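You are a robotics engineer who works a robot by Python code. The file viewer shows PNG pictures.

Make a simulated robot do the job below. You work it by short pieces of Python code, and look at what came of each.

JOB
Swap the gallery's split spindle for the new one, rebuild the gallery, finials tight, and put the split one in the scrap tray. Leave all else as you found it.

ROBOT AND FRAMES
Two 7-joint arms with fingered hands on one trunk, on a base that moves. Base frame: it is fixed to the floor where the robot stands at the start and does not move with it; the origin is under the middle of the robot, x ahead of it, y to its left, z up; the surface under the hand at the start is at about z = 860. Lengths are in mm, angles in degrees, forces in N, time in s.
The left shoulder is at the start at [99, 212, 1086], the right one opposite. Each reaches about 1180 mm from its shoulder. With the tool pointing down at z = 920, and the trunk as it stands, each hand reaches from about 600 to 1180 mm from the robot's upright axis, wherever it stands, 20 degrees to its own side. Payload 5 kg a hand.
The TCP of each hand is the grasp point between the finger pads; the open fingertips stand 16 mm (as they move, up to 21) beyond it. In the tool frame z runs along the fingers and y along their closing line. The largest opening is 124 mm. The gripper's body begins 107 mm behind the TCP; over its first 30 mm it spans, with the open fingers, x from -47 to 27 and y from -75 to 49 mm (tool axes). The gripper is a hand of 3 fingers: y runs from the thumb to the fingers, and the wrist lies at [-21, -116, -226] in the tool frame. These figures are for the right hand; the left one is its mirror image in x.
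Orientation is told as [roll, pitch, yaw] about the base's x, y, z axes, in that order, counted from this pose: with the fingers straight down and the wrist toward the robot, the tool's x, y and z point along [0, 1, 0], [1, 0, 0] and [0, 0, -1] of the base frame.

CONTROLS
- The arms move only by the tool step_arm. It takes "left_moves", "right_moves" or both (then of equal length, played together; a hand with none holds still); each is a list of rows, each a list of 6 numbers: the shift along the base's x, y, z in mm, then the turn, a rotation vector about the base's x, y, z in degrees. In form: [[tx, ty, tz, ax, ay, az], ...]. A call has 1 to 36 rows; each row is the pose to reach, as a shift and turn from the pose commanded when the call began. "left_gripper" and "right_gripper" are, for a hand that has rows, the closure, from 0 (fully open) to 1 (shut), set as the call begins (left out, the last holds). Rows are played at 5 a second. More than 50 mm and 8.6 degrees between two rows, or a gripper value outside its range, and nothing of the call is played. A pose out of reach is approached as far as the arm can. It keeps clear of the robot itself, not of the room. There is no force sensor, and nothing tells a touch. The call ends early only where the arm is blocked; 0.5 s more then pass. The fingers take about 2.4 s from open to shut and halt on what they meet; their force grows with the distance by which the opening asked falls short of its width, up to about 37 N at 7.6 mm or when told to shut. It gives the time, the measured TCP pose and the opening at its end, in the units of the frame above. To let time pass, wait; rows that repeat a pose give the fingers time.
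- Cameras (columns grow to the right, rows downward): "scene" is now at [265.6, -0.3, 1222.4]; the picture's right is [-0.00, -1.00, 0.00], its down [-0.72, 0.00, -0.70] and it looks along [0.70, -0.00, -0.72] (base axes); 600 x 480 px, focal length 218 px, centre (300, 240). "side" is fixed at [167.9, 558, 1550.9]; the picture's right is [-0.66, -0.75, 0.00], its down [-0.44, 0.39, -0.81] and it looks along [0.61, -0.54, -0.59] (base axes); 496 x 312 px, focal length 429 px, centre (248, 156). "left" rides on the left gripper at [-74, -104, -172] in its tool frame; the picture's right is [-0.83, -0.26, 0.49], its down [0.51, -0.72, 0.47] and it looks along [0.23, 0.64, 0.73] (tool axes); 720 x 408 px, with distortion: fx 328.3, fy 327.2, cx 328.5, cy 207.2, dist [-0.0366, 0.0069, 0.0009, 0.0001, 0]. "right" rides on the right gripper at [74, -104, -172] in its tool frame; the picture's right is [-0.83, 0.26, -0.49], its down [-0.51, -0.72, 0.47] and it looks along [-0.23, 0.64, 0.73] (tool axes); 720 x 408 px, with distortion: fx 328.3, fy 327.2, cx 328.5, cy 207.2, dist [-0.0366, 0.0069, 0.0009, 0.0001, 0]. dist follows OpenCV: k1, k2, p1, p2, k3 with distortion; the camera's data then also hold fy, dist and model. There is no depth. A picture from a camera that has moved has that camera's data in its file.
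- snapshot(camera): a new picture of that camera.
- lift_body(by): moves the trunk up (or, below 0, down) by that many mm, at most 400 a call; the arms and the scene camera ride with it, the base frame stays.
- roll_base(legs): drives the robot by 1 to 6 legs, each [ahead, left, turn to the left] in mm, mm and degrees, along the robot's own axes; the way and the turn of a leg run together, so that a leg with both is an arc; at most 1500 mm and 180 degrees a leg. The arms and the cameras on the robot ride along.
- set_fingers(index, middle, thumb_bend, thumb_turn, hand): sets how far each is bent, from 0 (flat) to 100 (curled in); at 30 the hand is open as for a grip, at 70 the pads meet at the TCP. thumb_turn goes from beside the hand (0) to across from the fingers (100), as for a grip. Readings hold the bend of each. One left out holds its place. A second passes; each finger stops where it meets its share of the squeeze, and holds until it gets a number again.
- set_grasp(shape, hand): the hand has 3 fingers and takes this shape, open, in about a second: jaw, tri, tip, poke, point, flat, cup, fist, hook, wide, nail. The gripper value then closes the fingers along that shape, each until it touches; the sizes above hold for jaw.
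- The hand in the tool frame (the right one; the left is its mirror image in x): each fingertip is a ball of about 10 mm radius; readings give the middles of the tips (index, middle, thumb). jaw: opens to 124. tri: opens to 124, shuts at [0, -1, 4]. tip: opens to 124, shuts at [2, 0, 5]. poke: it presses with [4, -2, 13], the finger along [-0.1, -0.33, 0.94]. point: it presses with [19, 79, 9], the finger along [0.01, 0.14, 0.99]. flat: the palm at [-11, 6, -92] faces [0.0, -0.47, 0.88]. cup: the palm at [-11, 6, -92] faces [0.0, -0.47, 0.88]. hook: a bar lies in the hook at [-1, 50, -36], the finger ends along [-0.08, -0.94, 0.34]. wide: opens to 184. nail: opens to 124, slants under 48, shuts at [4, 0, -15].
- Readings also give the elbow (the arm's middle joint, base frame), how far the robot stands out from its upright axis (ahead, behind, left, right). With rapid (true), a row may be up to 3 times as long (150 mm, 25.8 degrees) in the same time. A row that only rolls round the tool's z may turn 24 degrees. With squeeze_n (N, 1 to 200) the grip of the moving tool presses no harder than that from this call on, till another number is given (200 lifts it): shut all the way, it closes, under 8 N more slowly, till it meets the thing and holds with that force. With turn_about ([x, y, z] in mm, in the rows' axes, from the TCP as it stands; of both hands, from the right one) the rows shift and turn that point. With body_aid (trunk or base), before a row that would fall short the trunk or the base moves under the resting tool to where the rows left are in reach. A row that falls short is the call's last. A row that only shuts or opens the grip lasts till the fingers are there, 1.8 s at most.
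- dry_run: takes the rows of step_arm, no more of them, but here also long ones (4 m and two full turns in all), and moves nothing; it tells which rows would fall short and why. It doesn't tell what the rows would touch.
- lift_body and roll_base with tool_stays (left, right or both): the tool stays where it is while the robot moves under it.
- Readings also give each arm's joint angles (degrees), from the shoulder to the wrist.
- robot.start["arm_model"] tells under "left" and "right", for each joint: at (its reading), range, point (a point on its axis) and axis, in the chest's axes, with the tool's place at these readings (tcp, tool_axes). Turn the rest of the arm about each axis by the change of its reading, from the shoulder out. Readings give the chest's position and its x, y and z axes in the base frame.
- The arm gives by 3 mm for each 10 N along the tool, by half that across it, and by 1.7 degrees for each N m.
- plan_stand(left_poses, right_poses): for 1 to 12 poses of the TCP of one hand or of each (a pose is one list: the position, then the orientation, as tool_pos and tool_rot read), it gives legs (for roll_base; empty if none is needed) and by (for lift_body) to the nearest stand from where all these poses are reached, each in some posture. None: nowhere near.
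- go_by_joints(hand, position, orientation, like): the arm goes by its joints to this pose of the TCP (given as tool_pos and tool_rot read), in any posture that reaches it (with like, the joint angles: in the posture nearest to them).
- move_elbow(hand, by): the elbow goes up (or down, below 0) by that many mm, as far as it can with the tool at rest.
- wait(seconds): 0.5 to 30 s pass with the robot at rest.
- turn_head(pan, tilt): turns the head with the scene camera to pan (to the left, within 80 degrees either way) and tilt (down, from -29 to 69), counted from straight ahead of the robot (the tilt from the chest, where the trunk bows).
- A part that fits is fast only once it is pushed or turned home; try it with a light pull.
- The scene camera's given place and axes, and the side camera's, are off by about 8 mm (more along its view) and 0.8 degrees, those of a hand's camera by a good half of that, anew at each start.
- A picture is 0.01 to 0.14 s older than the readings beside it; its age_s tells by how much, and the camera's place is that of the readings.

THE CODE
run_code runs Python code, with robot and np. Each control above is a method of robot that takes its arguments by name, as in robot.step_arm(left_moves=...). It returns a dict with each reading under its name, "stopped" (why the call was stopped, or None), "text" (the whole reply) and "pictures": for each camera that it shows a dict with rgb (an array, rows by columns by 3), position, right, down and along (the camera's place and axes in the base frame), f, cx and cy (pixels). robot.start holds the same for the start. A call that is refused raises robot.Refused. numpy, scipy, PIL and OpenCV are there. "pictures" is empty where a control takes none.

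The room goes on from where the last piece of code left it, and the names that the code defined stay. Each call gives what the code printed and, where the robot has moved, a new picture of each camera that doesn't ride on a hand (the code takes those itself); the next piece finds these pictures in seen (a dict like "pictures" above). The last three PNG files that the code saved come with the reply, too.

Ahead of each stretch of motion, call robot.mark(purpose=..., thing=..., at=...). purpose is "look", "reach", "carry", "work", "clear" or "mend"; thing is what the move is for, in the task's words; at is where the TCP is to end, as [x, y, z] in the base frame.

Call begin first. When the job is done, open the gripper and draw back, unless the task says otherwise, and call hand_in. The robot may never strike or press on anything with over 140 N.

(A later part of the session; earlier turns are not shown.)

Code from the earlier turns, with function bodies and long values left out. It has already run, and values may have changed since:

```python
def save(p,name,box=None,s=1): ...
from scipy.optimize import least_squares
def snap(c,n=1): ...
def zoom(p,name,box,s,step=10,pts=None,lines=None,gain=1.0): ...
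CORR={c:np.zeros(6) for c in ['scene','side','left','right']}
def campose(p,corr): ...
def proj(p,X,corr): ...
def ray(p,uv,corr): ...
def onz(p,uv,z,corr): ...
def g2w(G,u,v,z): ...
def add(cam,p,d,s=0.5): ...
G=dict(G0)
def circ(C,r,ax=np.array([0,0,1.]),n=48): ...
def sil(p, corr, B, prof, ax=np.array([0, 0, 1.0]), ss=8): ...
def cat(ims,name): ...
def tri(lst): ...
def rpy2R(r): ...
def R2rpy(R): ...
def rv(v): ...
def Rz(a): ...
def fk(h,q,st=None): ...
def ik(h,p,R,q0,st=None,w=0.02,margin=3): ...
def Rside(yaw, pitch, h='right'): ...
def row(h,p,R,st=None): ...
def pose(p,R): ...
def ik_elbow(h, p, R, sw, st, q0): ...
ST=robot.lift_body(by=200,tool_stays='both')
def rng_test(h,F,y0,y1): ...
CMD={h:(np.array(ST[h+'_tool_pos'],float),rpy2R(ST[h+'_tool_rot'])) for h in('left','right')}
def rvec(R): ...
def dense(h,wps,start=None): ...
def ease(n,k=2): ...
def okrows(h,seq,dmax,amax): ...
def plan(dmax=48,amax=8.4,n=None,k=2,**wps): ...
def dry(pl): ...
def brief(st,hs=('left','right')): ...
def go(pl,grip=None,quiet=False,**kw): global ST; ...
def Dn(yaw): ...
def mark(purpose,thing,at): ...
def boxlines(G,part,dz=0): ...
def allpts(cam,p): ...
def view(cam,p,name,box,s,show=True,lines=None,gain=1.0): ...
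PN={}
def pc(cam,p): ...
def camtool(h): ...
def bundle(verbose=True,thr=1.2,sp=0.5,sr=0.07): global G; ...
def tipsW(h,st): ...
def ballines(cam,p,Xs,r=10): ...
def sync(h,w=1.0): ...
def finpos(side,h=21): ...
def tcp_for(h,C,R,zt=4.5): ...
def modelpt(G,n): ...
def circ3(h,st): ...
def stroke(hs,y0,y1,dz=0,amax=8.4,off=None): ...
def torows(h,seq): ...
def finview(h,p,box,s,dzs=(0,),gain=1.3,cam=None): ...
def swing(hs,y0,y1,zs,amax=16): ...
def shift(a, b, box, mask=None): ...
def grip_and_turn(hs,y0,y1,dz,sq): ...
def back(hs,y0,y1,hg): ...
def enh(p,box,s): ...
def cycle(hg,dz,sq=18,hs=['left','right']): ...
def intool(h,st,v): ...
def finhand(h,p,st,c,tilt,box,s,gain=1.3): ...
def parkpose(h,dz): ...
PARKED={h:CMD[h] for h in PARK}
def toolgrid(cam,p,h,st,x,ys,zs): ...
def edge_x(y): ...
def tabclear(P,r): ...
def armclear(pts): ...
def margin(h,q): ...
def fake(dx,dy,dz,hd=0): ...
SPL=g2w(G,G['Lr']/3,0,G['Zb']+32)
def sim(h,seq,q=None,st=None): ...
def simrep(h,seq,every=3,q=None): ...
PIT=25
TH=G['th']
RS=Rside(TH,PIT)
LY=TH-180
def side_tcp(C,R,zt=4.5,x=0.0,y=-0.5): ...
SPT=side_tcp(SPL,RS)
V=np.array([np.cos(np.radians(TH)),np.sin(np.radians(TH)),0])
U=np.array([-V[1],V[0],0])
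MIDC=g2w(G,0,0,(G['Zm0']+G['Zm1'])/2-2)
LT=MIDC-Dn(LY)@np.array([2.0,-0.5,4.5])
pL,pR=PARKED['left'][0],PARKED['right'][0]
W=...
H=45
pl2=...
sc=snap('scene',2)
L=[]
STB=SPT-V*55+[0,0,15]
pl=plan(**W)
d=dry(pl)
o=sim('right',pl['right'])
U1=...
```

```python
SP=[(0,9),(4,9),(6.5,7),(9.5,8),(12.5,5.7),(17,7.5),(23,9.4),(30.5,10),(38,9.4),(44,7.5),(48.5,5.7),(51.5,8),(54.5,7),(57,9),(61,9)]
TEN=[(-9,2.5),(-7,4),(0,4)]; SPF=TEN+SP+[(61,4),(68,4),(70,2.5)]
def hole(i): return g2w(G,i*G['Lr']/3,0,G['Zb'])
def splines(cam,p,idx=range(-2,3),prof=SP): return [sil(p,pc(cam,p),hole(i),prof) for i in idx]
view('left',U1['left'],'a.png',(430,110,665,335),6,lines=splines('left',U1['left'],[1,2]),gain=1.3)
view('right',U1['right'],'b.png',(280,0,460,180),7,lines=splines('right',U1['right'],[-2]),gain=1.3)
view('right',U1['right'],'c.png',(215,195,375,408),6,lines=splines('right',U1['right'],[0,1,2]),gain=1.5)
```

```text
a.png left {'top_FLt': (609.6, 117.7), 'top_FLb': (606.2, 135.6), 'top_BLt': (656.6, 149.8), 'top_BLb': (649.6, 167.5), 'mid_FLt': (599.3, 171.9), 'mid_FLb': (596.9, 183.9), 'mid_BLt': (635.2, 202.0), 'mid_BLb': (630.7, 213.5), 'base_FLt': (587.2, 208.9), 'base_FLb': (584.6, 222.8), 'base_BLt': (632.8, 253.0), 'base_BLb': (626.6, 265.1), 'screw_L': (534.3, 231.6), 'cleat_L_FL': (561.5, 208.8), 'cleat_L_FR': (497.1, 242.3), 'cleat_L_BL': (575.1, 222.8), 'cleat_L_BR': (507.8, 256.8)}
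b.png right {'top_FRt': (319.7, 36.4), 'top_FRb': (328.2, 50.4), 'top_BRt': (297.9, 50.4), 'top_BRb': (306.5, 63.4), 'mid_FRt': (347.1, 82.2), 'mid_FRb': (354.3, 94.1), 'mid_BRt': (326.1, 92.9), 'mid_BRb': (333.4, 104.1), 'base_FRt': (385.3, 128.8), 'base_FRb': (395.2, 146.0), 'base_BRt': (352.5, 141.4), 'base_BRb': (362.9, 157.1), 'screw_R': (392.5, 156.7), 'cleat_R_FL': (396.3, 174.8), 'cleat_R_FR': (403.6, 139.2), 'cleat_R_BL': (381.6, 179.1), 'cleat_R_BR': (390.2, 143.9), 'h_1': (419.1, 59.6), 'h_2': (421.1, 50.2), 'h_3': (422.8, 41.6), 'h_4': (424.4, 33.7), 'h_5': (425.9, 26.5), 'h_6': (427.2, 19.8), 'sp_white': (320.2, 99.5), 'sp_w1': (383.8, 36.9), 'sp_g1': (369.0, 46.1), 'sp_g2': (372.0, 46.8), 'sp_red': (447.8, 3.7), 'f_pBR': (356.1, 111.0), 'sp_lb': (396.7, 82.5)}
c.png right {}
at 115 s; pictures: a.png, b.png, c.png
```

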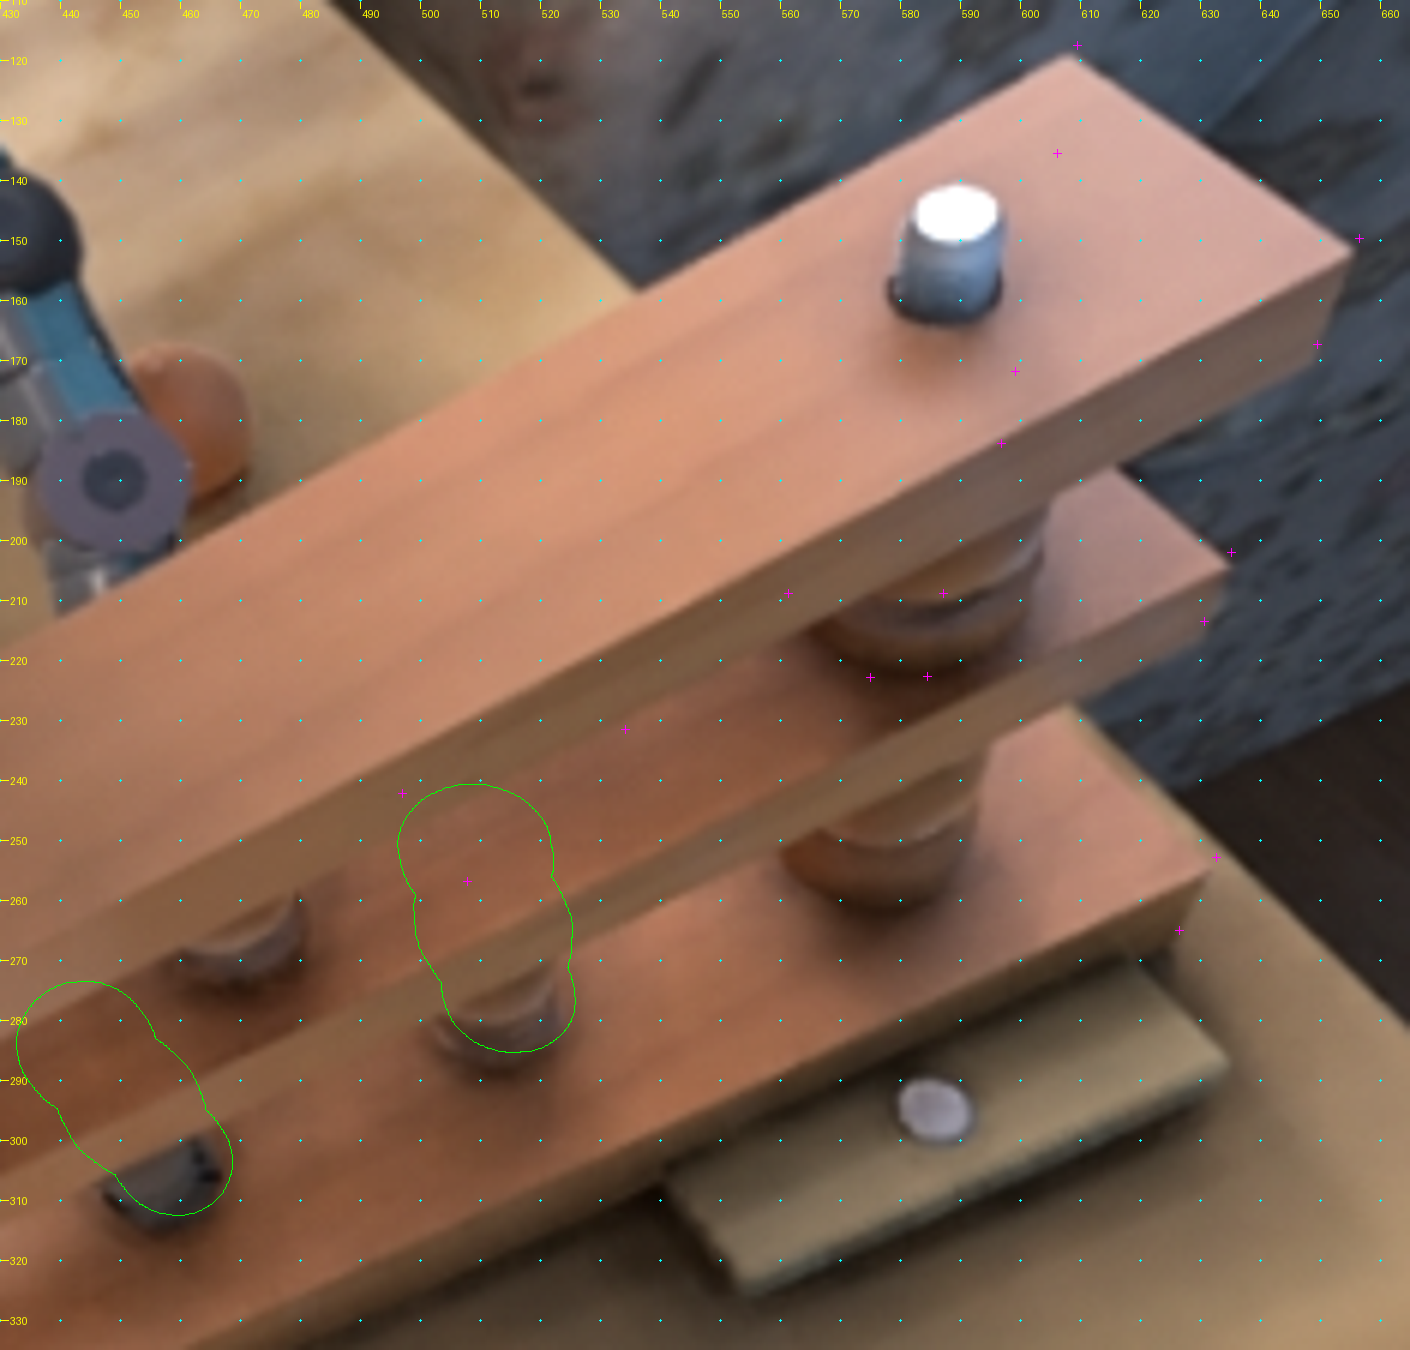

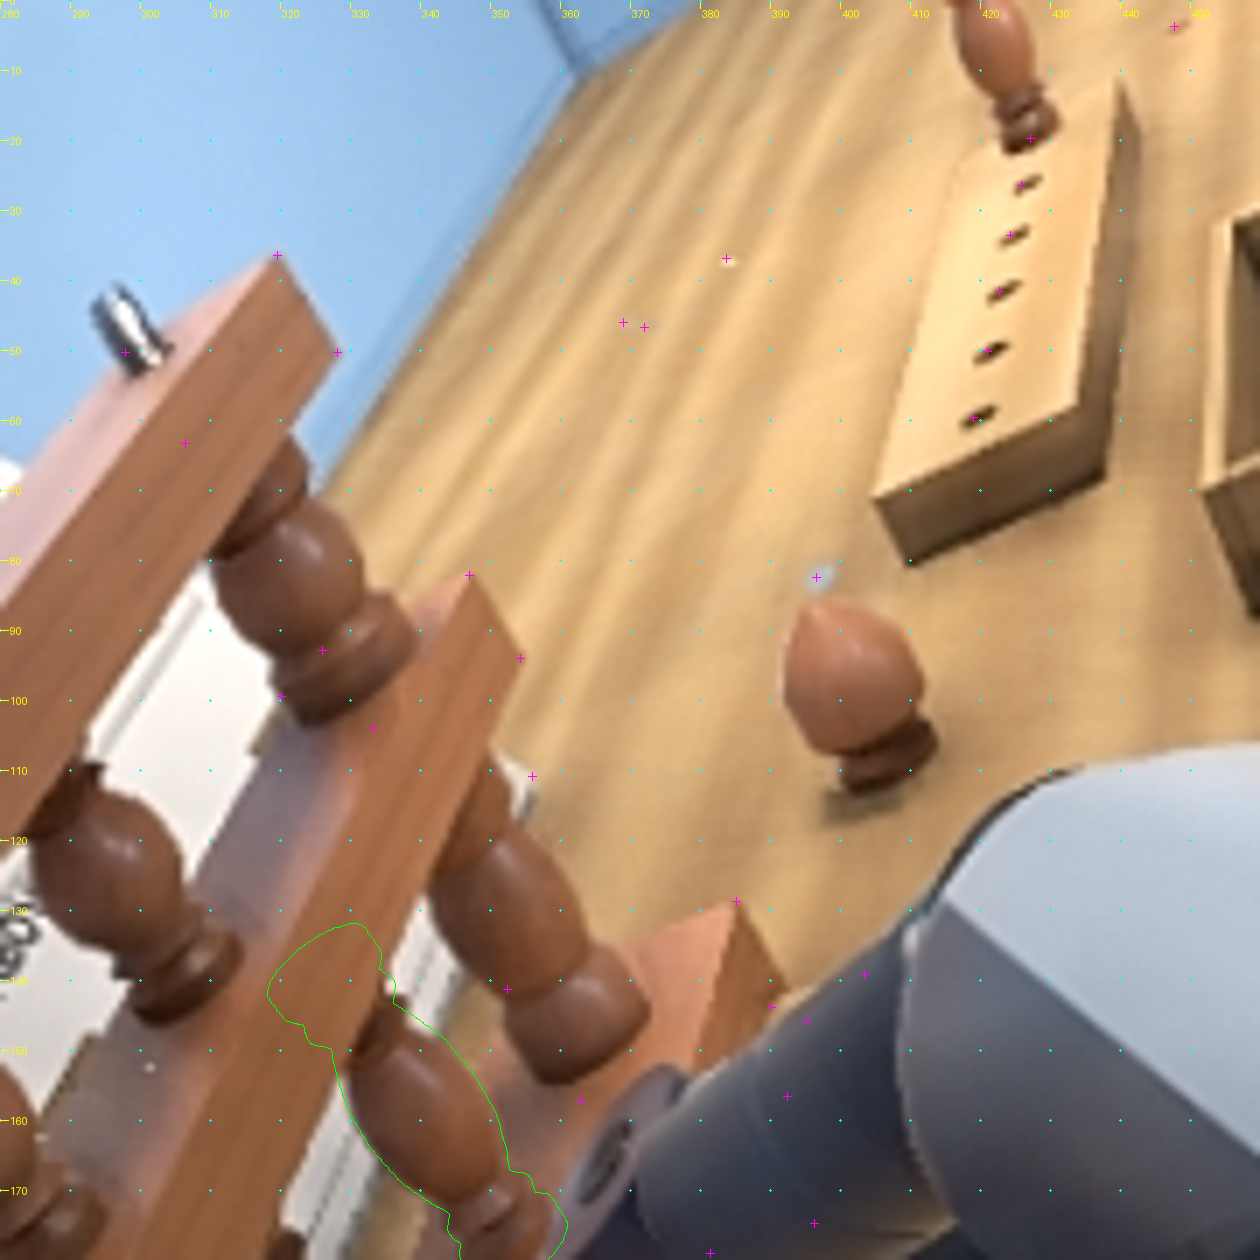

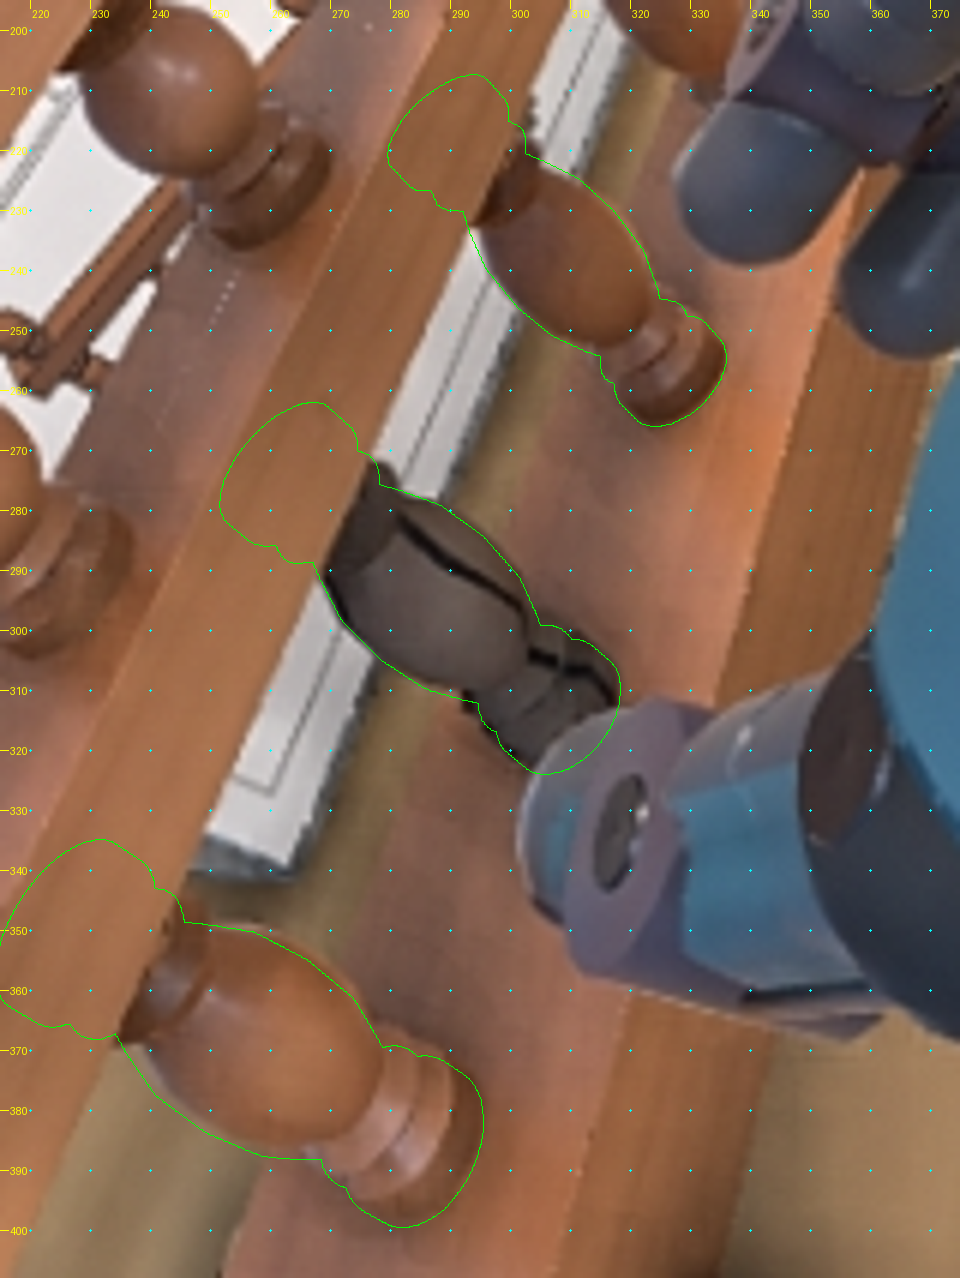

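```python
_mp2=modelpt
def modelpt(G,n):
    k=n.split('_')
    if k[0]=='rod': return g2w(G,G['Lr']*(1 if k[1]=='L' else -1),0,G['Zr'])
    return _mp2(G,n)
G['Zr']=1036
add('left',U1['left'],dict(top_FLt=(608,118.7),top_BLt=(655.4,152),top_BLb=(648.3,169.6),mid_BLt=(634.7,204.4),base_BLt=(631.8,255.3),bscrew_L=(585.8,295),bcleat_L_BL=(634.8,286),bcleat_L_BR=(553,323.3),rod_L=(589.5,145.4)),0.6)
add('right',U1['right'],dict(top_FRt=(319.3,36.2),top_FRb=(328.3,50.4),mid_FRt=(347.1,82),mid_FRb=(354.5,94),base_FRt=(385,128.7),h_1=(419.9,59.6),h_2=(421.5,50),h_3=(423.2,41.5),h_4=(424.9,33.5),h_5=(426.7,26.2),sp_w1=(384,37.2),sp_lb=(396.9,82.3),sp_blue=(535.3,88),sp_gray=(581.7,4),rod_R=(294.8,42.3)),0.6)
bundle(sp=0.7,sr=0.1)
SP=[(0,8.8),(4,8.8),(7,7),(9,6),(11.5,7.5),(14,7),(15.5,5.7),(19,7.6),(24,9.1),(30.5,9.7),(37,9.1),(42,7.6),(45.5,5.7),(47,7),(49.5,7.5),(52,6),(54,7),(57,8.8),(61,8.8)]
SPF=TEN+SP+[(61,4),(68,4),(70,2.5)]
TH=G['th']; RS=Rside(TH,PIT); LY=TH-180
MIDC=g2w(G,0,0,(G['Zm0']+G['Zm1'])/2-2); LT=MIDC-Dn(LY)@np.array([2.0,-0.5,4.5]); print(LT)
pl=plan(dmax=25,left=[(LT,Dn(LY))],right=[CMD['right']]); print(len(pl['left']),dry(pl))
mark('reach','mid rail',LT)
go(pl,grip=dict(right=0.79))
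U2={c:snap(c,3) for c in ['left','right']}; U2['st']=ST
save(U2['left'],'a.png',None,2); save(U2['right'],'b.png',None,2)
```

```text
gx=727.5(0.4) gy=173.6(0.3) th=3.7(0.1) z0=859.9(0.8) Lb=199.7(0.4) Wb=25.1(0.2) Zb=889.0(0.8) Lm=194.7(0.3) Wm=15.6(0.2) Zm0=949.9(0.8) Zm1=966.6(0.7) Lt=194.8(0.3) Wt=15.9(0.1) Zt0=1008.0(0.7) Zt1=1025.1(0.7) Lr=169.6(0.3) Zf=1065.8(0.7) cu=154.9(0.3) cl=34.6(0.1) cv=43.9(0.2) cz=871.6(0.8) sv=35.0(0.3) sz=874.0(0.9) rx=705.5(0.7) ry=-236.0(1.0) rth=3.7(0.3) rp=40.1(0.2) rz=879.7(0.9) f_pBRx=822.8(0.8) f_pBRy=-173.2(1.0) f_pBRz=864.0(1.3) f_tipx=719.4(1.1) f_tipy=-435.8(1.8) f_tipz=948.4(1.2) f_pTRx=971.4(2.3) f_pTRy=-161.8(1.7) f_pTRz=1125.3(1.4) Zr=1037.1(0.8)
scene [ 2.04  0.89 15.71 -0.15  0.36  0.23] [1.26 1.6  1.24 0.18 0.14 0.12]
side [ 6.45  3.51  9.66  0.37  0.14 -0.31] [2.07 1.83 1.79 0.1  0.12 0.1 ]
left [-3.76  0.56 -0.09  0.26 -0.08 -0.02] [0.62 0.59 0.9  0.1  0.1  0.09]
right [-3.5   0.78 -1.82  0.09 -0.28 -0.3 ] [0.5  0.47 0.8  0.07 0.09 0.08]
  pn scene [ 0.04  0.02  0.07 -0.01  0.01  0.01]
  pn left [-0.27 -0.11 -0.31  0.05 -0.02  0.08]
  pn right [ 0.47  0.15  0.22 -0.01  0.11  0.01]
  pn left [ 0.49  0.07  0.47 -0.03  0.03  0.03]
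  pn right [-0.48 -0.02 -0.06  0.03 -0.06  0.03]
  pn right [ 0.79  0.04  0.11  0.02  0.04 -0.08]
  pn left [ 0.55 -0.26 -0.2   0.02  0.09 -0.07]
  pn right [ 0.26 -0.07 -0.67 -0.04  0.03  0.01]
  pn left [ 0.57 -0.44  0.21  0.07  0.02 -0.05]
  pn right [ 0.05 -0.04  0.26  0.01 -0.04 -0.01]
left base_BLt [-1.  -0.9]
left cleat_R_FL [1.4 0.7]
right top_FRt [ 1.7 -0.7]
right top_FRb [-0.7  1. ]
right mid_FRt [ 0.8 -1.1]
right mid_FRb [-1.3  0.8]
right cleat_R_BR [ 1. -1.]
tip left [-0.8  1.1]
tip left [-2.   0.1]
tip right [-1.7 -0.3]
tip right [-0.4  0.3]
[726.82736463 175.57199578 960.78418075]
6 ['every row is in reach']
left t 116.7 pos [724.8 174.9 960.9] rot [0.1, -0.1, -176.0] err [-2.  -0.7  0.1] [-0.11  0.09  0.27] open 55.4 elbow [493.8, 414.7, 1291.7] q [114, 29, -106, 71, 122, -103, -136] tips [[-7.8, 38.3, 5.2], [15.4, 37.9, 5.2], [0.1, -39.0, 4.3]]
right t 116.7 pos [663.9 224.1 938. ] rot [65.0, -0.1, -86.4] err [-0.8 -1.7  0.1] [-0.1  -0.01 -0.14] open 26.1 elbow [312.6, -85.8, 903.3] q [54, -12, -68, 87, -50, -115, 153] tips [[9.5, 21.3, 3.7], [-15.6, 21.8, 5.7], [0.6, -22.0, 2.2]]
at 117 s; pictures: scene, side, a.png, b.png
```

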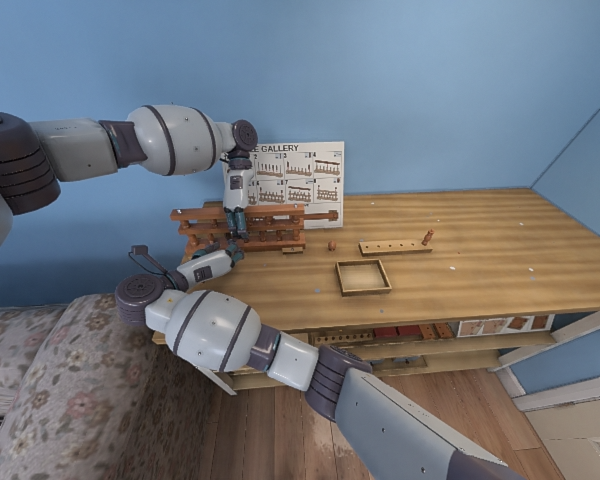

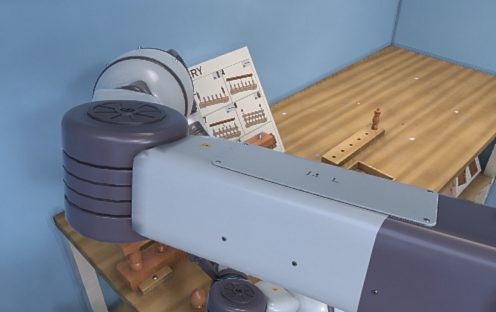

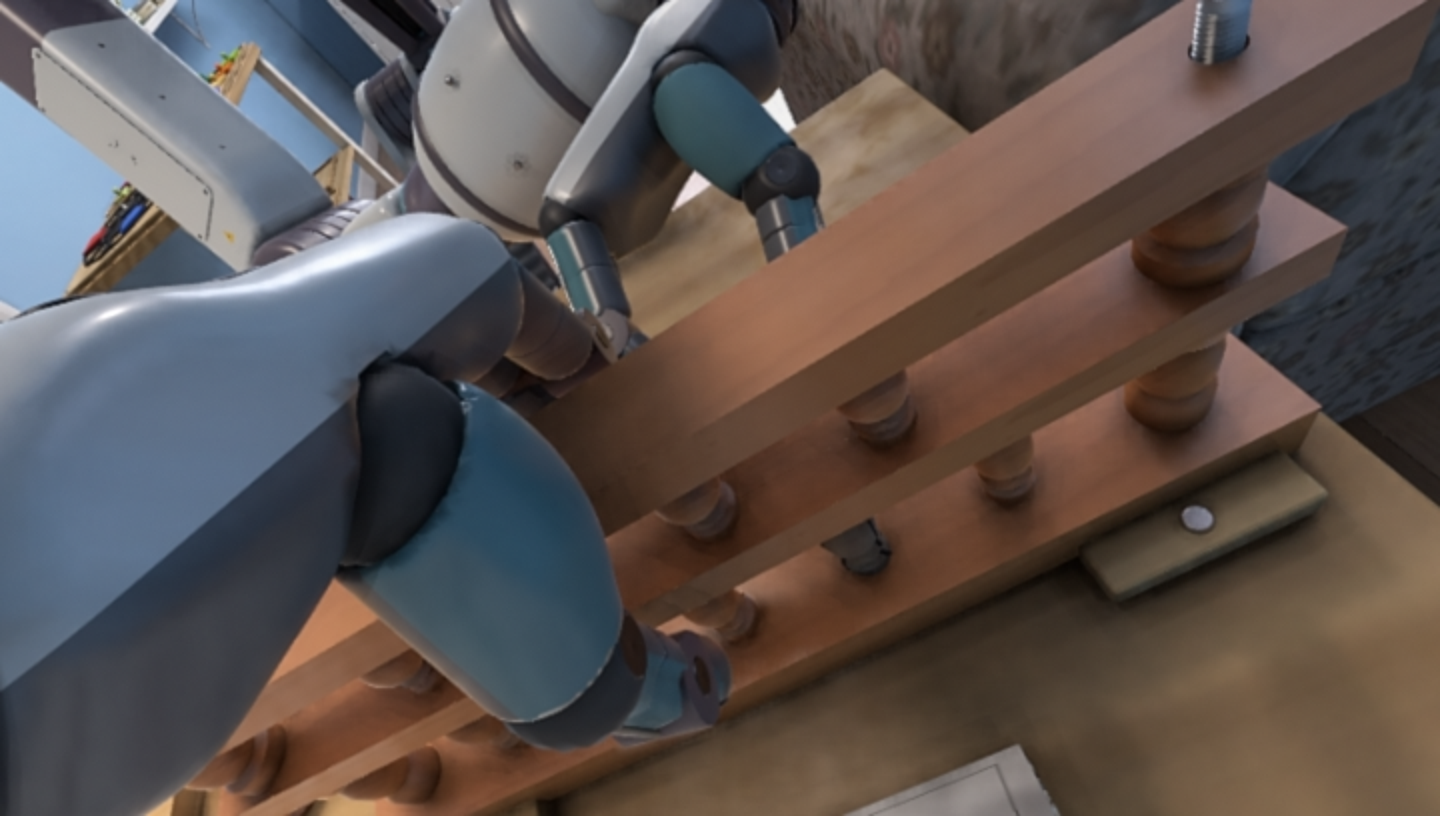

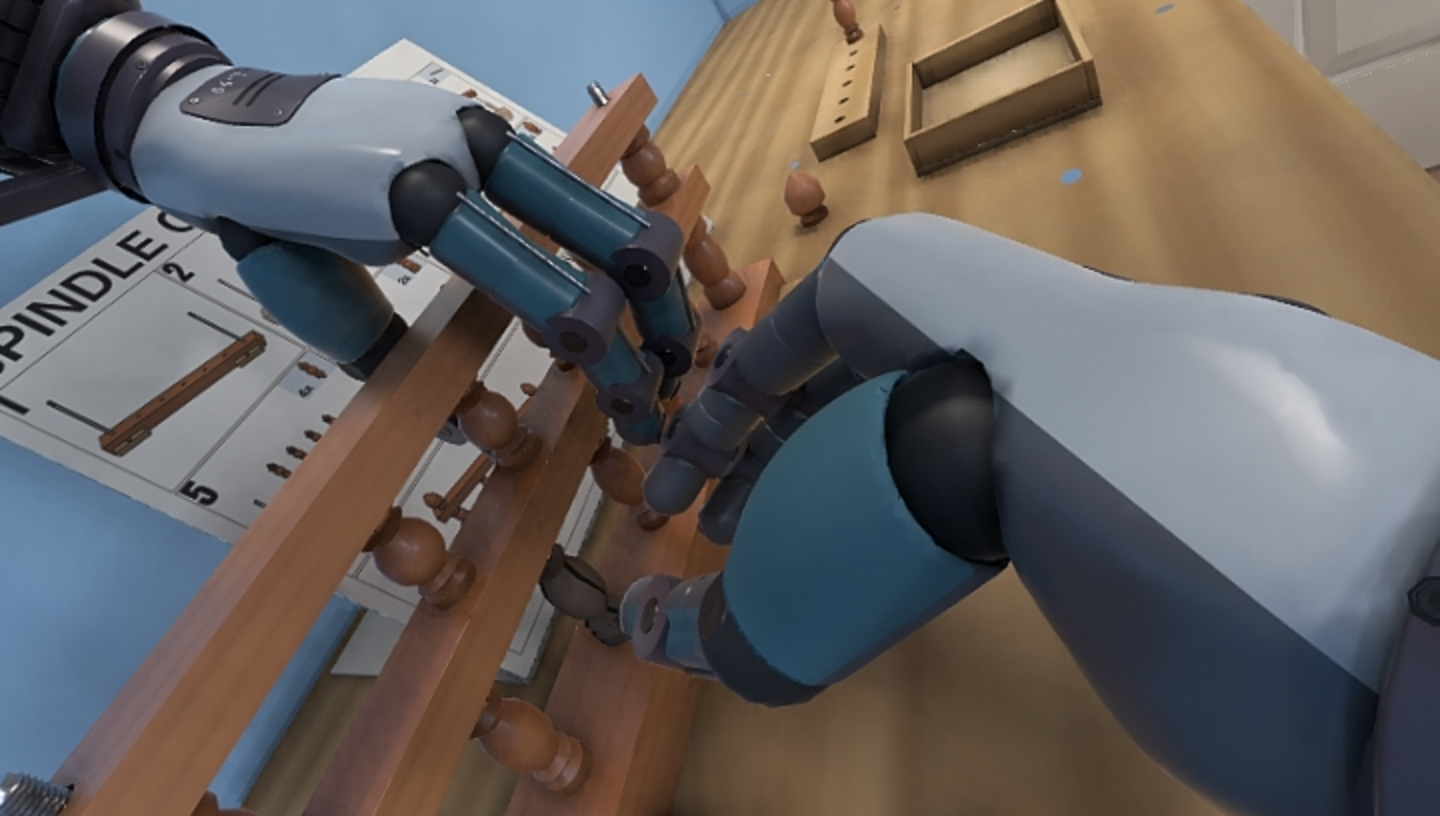

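```python
view('left',U2['left'],'a.png',(400,80,690,310),5,lines=splines('left',U2['left'],[1,2]),gain=1.3)
```

```text
a.png left {'mid_FLt': (620.5, 80.3), 'mid_FLb': (616.0, 102.7), 'mid_BLt': (675.5, 112.1), 'mid_BLb': (666.2, 134.9), 'base_FLt': (599.7, 152.2), 'base_FLb': (595.5, 174.5), 'base_BLt': (662.5, 202.3), 'base_BLb': (651.6, 223.0), 'screw_L': (532.0, 186.1), 'cleat_L_FL': (566.2, 157.6), 'cleat_L_FR': (485.6, 201.6), 'cleat_L_BL': (583.8, 173.1), 'cleat_L_BR': (498.7, 218.2)}
at 117 s; pictures: a.png
```

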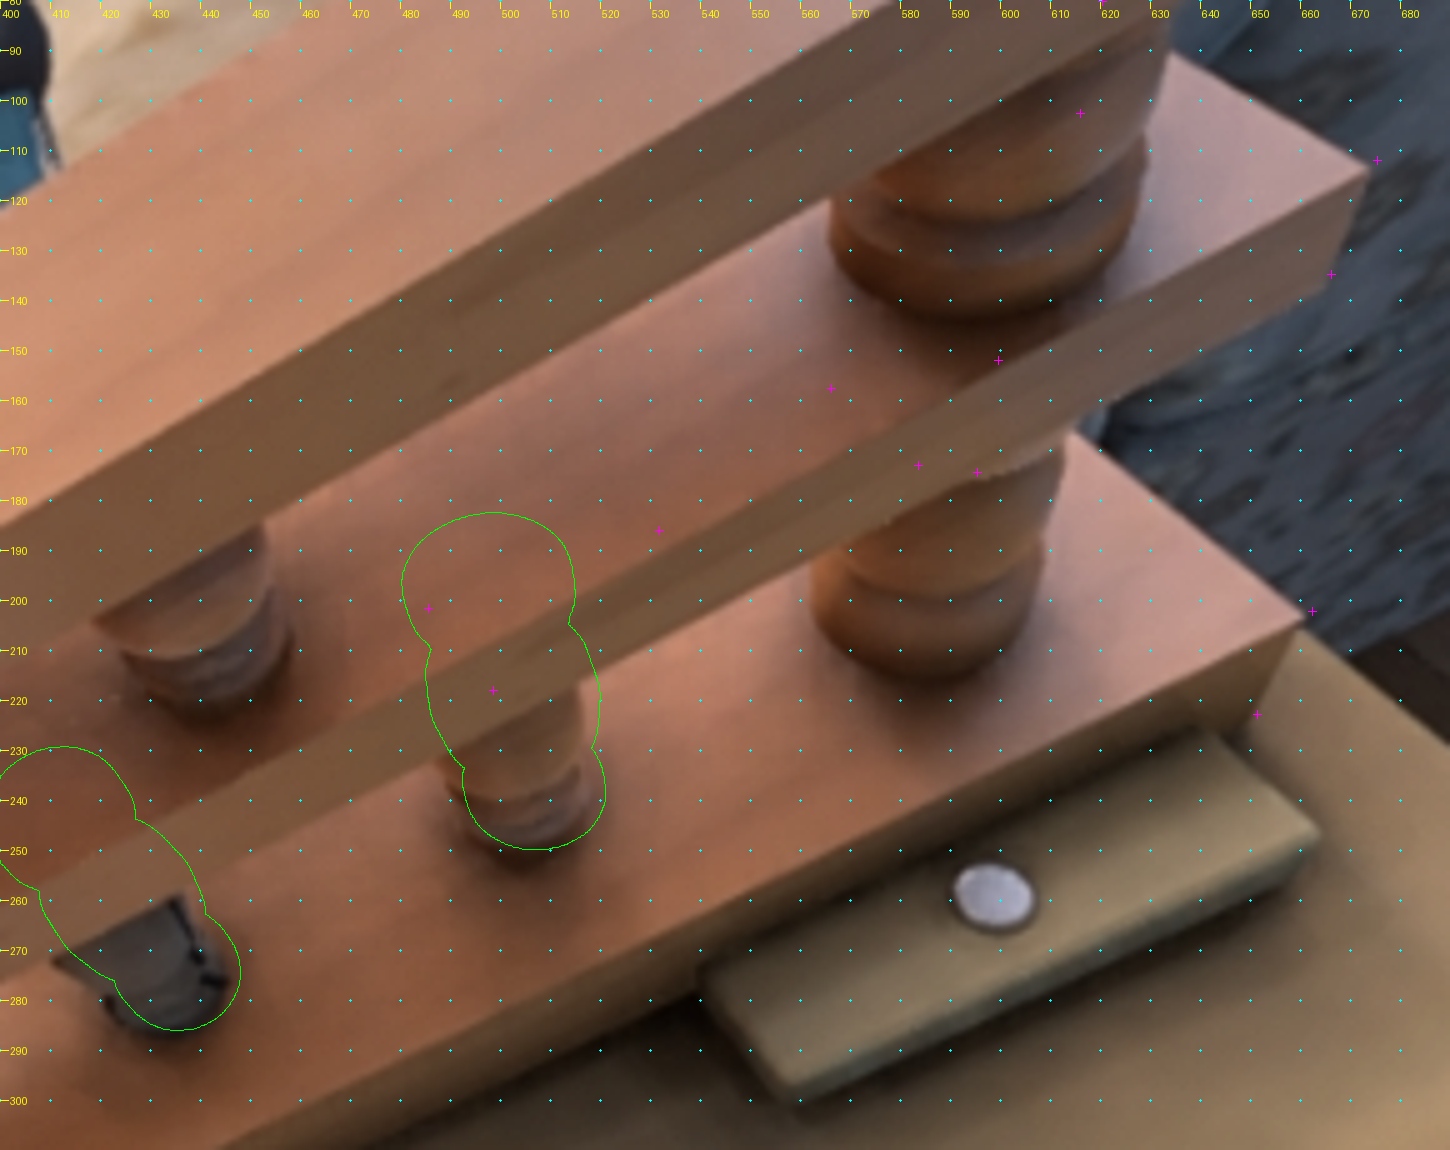

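```python
def locate(cam,p,obs,sp=1.0,sr=0.12,extra=None):
    X=np.array([modelpt(G,n) if isinstance(n,str) else n for n in obs.keys()]); uv=np.array(list(obs.values()),float)
    s=least_squares(lambda d: np.r_[((proj(p,X,CORR[cam]+d)-uv)/0.6).ravel(),d/np.array([sp]*3+[sr]*3)],np.zeros(6))
    PN[id(p)]=s.x; C,R=campose(p,CORR[cam]); dW=R@s.x[:3]; wW=R@s.x[3:]
    print('res',(proj(p,X,CORR[cam]+s.x)-uv).round(1).tolist())
    return C,dW,wW
def truepose(h,p,st):
    d=PN.get(id(p),np.zeros(6)); C,R=campose(p,CORR[h]); Rw=rv(R@d[3:]); P_=np.array(st[h+'_tool_pos'])
    return C+R@d[:3]+Rw@(P_-C), Rw@rpy2R(st[h+'_tool_rot'])
o=dict(mid_BLt=(673.8,113.6),mid_BLb=(664.7,137),base_BLt=(660.8,203.6),bscrew_L=(599,259),bcleat_L_BL=(664,246),bcleat_L_BR=(558.5,297.5))
locate('left',U2['left'],o); add('left',U2['left'],o,0.7)
tp,tR=truepose('left',U2['left'],U2['st']); print(tp,R2rpy(tR),'cmd',CMD['left'][0])
tp1,tR1=truepose('left',U1['left'],U1['st']); print(tp1,R2rpy(tR1))
print('right',truepose('right',U1['right'],U1['st'])[0],CMD['right'][0])
def w2g(X): d=np.array(X)-[G['gx'],G['gy'],0]; return np.array([d@U,d@V,X[2]])
V=np.array([np.cos(np.radians(TH)),np.sin(np.radians(TH)),0]); U=np.array([-V[1],V[0],0])
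cat([zoom(U2['left'],None,(400,245,460,300),10,lines=splines('left',U2['left'],[1]),gain=1.6),zoom(U1['right'],None,(260,265,325,330),10,lines=splines('right',U1['right'],[1]),gain=1.6)],'a.png')
```

```text
res [[0.1, 0.4], [0.0, -0.3], [0.6, 0.1], [0.2, 0.6], [0.1, 0.5], [-1.0, -1.5]]
[724.02165805 175.770676   961.2466929 ] [ 8.06649775e-02 -1.59207125e-01 -1.76137947e+02] cmd [726.82736463 175.57199578 960.78418075]
[ 724.35683281  176.83005591 1049.39320118] [ 1.32765828e-01 -1.58042556e-01 -1.76108438e+02]
right [663.02146791 224.70761573 937.16312533] [664.7351003  225.76737848 937.93975941]
at 117 s; pictures: a.png
```

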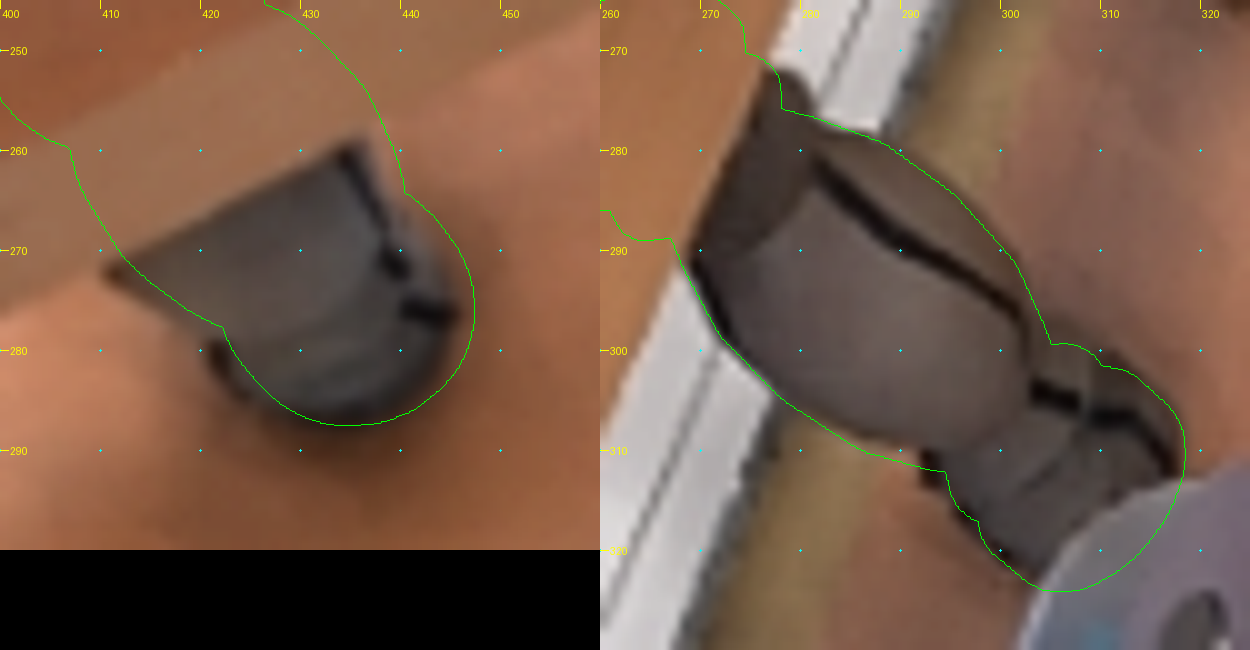

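```python
CMD['left']=(CMD['left'][0]+[-2.4,0,0.2],rv([0,0,0.15])@CMD['left'][1])
CMD['right']=(CMD['right'][0]+[-1.4,-1.2,-0.4],CMD['right'][1])
mark('reach','mid rail',LT)
go(dict(left=[(LT,Dn(LY))]*3),grip=dict(left=1),squeeze_n=28)
print([w2g(x).round(1) for x in tipsW('left',ST)],ST['left_bend'])
U3={c:snap(c,3) for c in ['left','right']}; U3['st']=ST
save(U3['right'],'a.png',(100,20,420,380),3.5)
```

```text
left t 117.8 pos [727.7 175.9 961.3] rot [0.2, 0.0, -176.5] err [0.9 0.3 0.5] [-0.2  -0.01 -0.23] open 28.8 elbow [497.9, 410.8, 1288.8] q [114, 29, -106, 70, 122, -103, -137] tips [[-9.0, 23.2, 6.1], [15.6, 24.3, 4.8], [0.2, -27.2, 4.2]]
[array([ 11.3, -22.8, 955.2]), array([-13.2, -24. , 956.6]), array([  1.9,  27.6, 957.1])] [61.0, 61.0, 59.0, 100.0]
at 118 s; pictures: scene, side, a.png
```

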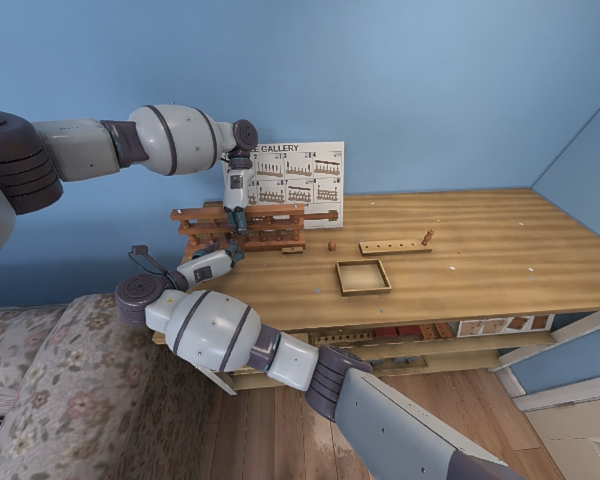

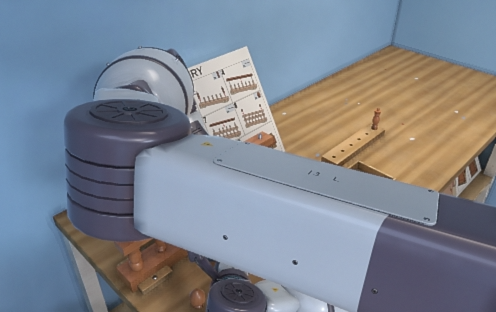

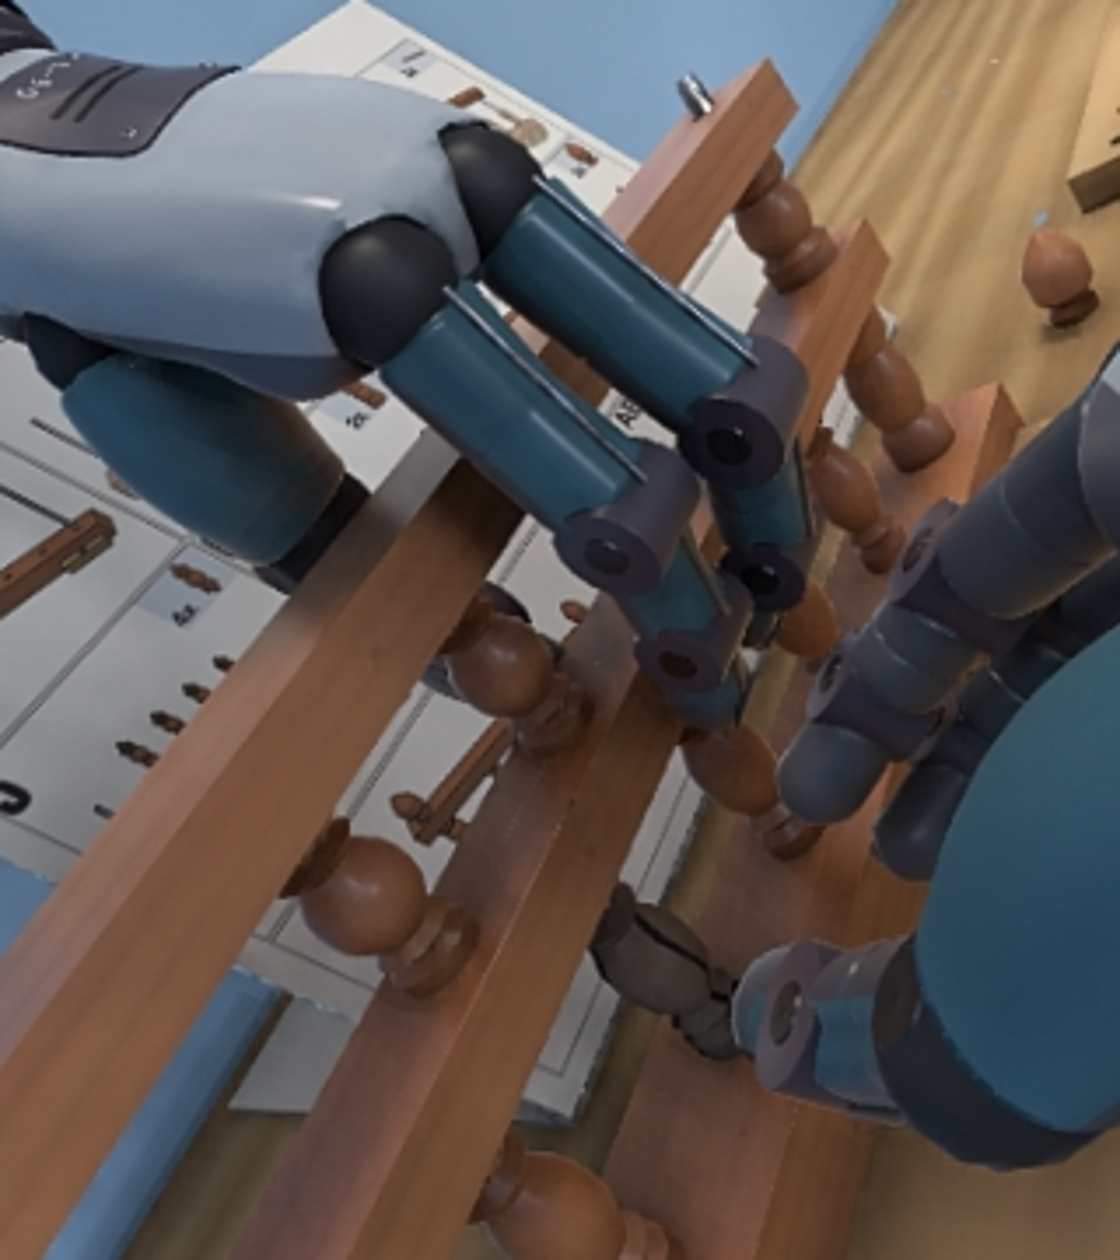

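```python
mark('carry','mid rail with the upper tier',LT+[0,0,H])
go(dict(left=[(LT+[0,0,d],Dn(LY)) for d in(0,1.5,3,5,7)]))
print([w2g(x).round(1) for x in tipsW('left',ST)],ST['left_bend'])
U4={c:snap(c,3) for c in ['left','right','scene']}; U4['st']=ST
cat([zoom(q['right'],None,(150,20,400,408),3,step=1000,gain=1.3) for q in(U3,U4)],'a.png')
cat([zoom(q['left'],None,(340,0,720,340),2,step=1000,gain=1.3) for q in(U3,U4)],'b.png')
```

```text
left t 119.2 pos [728.  175.5 965.4] rot [0.2, -0.1, -176.4] err [ 1.2 -0.1 -2.4] [-0.21  0.09 -0.13] open 22.6 elbow [491.7, 408.0, 1296.7] q [114, 29, -107, 70, 123, -103, -137] tips [[-9.0, 22.3, 6.5], [15.1, 23.0, 4.9], [0.0, -24.1, 3.1]]
[array([ 10.9, -21.6, 958.9]), array([-13.2, -22.4, 960.6]), array([  1.8,  24.8, 962.3])] [62.0, 62.0, 61.0, 100.0]
at 119 s; pictures: scene, side, a.png, b.png
```

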